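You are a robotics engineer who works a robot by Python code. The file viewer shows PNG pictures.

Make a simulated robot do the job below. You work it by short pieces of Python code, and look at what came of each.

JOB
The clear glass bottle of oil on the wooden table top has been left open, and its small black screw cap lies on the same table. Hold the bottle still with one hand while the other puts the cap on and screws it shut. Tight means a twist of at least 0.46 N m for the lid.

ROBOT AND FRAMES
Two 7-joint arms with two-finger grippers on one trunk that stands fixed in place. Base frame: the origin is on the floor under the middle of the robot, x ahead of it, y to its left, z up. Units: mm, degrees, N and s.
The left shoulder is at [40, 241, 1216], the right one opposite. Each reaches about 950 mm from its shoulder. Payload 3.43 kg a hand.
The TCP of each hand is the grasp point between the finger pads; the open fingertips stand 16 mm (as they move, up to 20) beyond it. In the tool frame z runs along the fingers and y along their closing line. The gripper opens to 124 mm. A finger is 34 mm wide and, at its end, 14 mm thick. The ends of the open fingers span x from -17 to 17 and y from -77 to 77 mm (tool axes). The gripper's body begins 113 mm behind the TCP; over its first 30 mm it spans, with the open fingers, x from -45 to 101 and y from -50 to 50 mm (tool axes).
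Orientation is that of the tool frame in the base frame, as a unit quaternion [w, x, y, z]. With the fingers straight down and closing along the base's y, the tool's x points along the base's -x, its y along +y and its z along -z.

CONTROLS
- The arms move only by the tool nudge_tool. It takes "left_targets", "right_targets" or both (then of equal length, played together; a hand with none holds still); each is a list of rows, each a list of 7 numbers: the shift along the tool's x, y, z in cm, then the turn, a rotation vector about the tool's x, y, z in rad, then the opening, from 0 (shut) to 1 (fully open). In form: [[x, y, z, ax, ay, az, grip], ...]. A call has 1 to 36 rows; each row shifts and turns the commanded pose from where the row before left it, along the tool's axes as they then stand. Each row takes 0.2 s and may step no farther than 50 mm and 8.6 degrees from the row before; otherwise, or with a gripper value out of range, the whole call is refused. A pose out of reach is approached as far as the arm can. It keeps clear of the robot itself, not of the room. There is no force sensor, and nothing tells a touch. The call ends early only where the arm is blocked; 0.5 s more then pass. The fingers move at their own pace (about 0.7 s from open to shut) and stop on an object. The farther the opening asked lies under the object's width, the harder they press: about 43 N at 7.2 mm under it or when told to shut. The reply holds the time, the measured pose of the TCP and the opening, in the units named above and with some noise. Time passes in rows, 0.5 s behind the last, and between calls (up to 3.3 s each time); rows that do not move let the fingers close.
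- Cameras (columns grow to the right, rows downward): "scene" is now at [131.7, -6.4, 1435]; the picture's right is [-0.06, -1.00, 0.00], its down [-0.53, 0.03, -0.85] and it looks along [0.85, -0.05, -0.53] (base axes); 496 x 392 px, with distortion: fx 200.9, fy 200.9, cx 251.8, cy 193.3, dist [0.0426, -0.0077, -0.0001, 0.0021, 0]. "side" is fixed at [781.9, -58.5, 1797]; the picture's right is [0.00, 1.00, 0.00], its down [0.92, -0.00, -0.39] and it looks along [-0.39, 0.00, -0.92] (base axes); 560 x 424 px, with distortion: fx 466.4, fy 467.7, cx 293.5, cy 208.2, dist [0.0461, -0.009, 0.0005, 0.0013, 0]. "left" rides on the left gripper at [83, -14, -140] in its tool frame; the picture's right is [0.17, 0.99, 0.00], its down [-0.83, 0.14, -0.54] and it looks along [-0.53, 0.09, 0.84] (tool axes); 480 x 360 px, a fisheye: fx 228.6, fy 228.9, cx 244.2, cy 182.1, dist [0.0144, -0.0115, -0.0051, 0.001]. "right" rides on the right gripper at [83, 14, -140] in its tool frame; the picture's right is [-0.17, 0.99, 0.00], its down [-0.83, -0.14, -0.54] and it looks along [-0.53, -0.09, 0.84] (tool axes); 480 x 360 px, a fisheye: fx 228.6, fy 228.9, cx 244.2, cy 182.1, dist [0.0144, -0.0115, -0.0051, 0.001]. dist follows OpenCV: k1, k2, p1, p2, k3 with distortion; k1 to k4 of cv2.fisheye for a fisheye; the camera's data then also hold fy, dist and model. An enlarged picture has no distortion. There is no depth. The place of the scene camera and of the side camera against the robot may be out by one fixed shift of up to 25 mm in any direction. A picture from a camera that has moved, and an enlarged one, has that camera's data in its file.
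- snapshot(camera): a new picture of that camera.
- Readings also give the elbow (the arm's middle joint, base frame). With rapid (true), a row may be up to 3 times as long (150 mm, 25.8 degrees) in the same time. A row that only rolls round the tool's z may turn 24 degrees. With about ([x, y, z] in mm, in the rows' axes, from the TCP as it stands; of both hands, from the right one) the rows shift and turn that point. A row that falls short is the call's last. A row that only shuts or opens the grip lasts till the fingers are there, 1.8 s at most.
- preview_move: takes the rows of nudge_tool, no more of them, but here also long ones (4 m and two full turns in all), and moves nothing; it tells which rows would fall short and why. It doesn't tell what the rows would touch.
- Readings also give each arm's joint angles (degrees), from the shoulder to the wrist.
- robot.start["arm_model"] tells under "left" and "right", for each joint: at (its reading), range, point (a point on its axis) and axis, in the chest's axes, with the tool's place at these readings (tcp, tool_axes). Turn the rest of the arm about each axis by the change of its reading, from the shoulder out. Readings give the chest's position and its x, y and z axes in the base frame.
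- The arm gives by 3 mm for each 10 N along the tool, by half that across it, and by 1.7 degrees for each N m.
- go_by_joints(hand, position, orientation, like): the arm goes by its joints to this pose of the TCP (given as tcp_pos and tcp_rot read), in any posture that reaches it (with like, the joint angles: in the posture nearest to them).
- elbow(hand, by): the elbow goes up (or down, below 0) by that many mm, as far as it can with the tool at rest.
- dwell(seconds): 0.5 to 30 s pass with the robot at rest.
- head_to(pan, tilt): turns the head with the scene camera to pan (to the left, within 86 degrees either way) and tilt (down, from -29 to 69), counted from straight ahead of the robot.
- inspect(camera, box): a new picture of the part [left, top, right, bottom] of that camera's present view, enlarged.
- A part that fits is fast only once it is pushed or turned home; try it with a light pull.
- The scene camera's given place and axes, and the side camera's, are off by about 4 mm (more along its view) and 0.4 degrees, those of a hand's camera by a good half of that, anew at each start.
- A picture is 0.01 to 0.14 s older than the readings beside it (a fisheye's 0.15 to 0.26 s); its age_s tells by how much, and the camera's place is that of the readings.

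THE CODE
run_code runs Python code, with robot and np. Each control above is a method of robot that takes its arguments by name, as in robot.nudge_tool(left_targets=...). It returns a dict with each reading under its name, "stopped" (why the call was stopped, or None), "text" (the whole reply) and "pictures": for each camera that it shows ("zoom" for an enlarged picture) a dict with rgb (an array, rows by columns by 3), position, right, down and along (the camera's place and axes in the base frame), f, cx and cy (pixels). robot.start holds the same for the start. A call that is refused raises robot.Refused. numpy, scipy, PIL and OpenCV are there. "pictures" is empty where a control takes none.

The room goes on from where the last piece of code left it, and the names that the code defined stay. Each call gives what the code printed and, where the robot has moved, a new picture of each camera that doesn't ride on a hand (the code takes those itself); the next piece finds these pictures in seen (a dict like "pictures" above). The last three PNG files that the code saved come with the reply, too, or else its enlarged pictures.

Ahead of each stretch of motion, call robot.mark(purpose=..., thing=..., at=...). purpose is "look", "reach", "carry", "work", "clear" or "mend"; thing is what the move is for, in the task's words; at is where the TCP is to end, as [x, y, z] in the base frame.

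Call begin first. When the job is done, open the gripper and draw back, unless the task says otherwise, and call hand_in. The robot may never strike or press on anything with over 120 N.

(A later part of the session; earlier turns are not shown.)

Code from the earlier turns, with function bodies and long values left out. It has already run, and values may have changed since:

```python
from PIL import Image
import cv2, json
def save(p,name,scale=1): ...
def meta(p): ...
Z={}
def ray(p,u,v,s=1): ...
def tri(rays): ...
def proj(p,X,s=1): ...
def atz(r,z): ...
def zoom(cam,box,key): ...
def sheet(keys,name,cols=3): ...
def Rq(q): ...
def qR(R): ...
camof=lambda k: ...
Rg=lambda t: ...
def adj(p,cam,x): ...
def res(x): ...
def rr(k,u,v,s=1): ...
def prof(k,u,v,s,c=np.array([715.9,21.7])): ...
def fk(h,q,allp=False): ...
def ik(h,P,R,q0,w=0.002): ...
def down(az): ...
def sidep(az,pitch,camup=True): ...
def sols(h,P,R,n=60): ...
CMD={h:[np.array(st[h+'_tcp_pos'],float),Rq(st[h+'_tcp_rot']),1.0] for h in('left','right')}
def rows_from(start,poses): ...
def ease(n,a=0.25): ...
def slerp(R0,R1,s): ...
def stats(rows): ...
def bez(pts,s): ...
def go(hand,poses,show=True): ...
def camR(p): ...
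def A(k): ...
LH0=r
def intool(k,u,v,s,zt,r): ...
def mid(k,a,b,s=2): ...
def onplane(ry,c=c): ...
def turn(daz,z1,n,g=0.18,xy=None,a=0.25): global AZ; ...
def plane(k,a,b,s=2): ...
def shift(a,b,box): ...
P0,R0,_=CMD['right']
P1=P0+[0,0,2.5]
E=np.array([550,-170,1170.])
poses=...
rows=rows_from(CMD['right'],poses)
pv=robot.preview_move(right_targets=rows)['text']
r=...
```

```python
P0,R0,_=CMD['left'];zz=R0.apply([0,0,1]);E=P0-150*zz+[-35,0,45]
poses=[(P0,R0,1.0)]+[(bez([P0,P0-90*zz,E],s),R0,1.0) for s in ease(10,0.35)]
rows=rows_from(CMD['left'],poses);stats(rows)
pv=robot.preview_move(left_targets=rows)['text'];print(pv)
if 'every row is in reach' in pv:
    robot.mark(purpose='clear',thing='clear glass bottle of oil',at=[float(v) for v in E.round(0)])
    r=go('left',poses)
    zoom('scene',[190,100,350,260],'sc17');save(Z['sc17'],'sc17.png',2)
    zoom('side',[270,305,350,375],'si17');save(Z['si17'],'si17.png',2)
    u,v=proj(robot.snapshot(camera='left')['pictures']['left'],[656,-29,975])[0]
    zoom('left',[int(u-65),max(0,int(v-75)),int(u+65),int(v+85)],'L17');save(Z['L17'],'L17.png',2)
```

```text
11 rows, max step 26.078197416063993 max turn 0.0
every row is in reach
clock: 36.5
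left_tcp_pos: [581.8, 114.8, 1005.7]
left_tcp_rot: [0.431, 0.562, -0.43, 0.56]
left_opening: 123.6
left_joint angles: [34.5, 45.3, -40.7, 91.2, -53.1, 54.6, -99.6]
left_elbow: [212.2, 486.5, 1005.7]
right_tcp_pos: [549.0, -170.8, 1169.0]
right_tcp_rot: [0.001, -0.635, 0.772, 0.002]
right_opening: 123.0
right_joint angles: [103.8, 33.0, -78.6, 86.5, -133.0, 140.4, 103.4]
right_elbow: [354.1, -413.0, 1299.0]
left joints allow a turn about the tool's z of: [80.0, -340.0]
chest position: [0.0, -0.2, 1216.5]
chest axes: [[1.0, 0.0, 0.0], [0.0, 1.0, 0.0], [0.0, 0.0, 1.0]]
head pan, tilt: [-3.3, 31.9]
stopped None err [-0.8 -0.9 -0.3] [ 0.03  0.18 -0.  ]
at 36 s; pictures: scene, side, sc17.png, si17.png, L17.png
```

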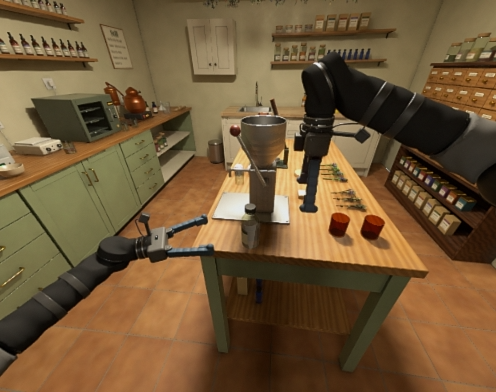

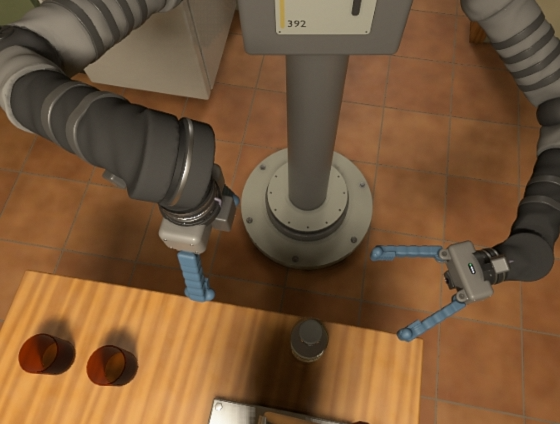

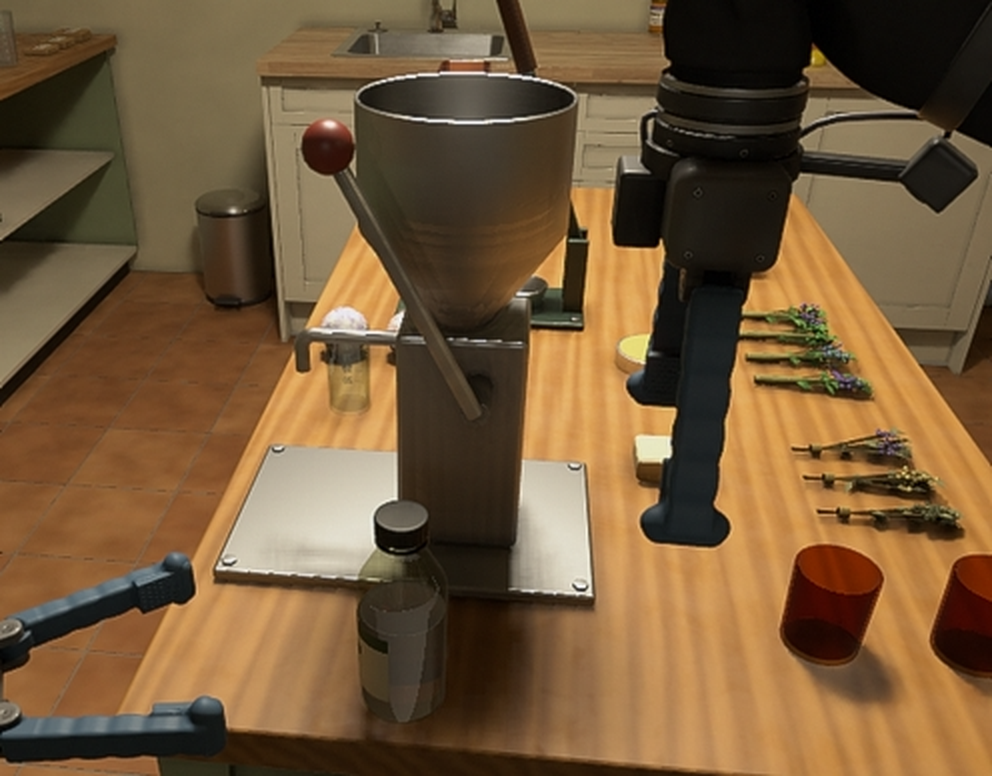

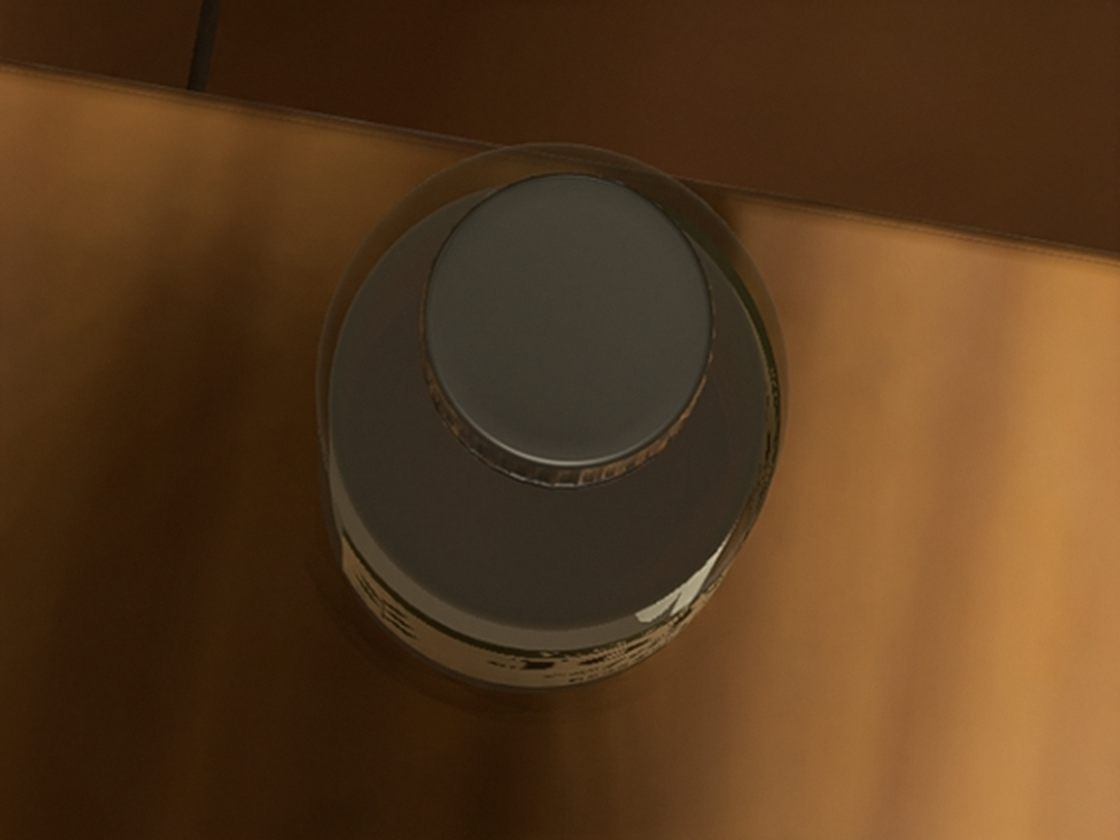

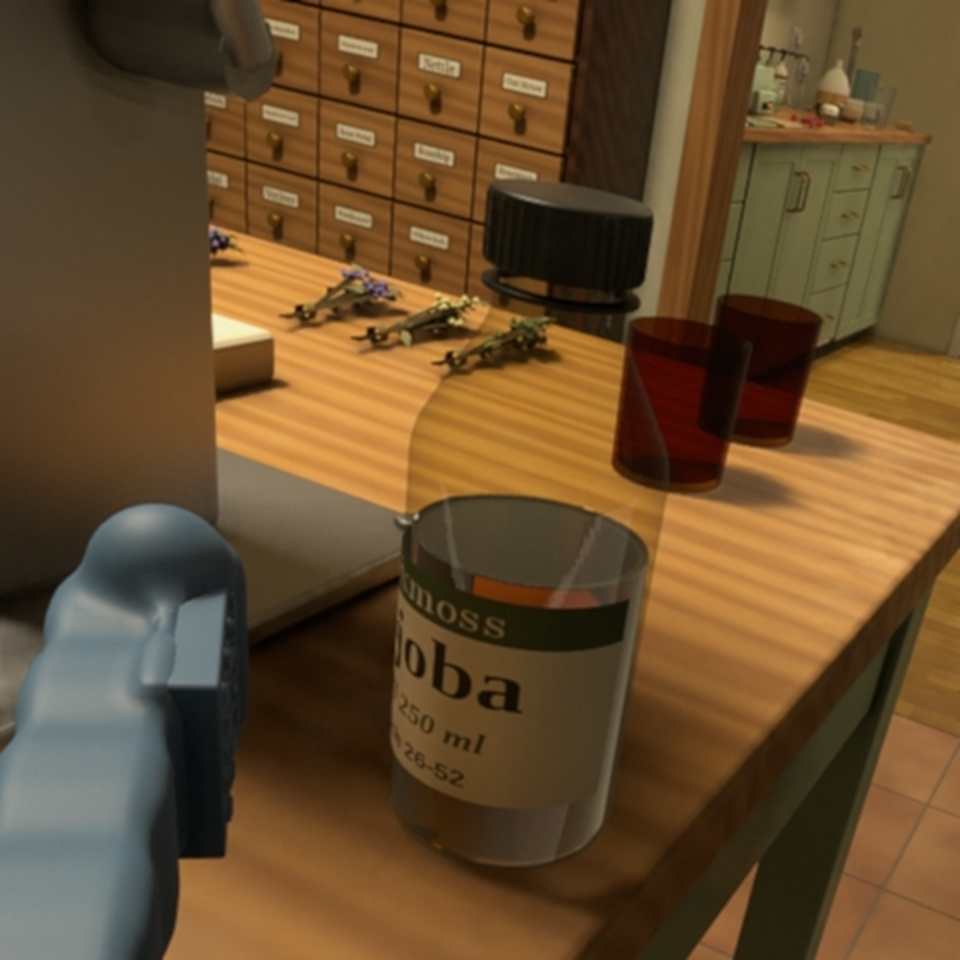

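Request:
hand_in()

```text
Handed in.
```

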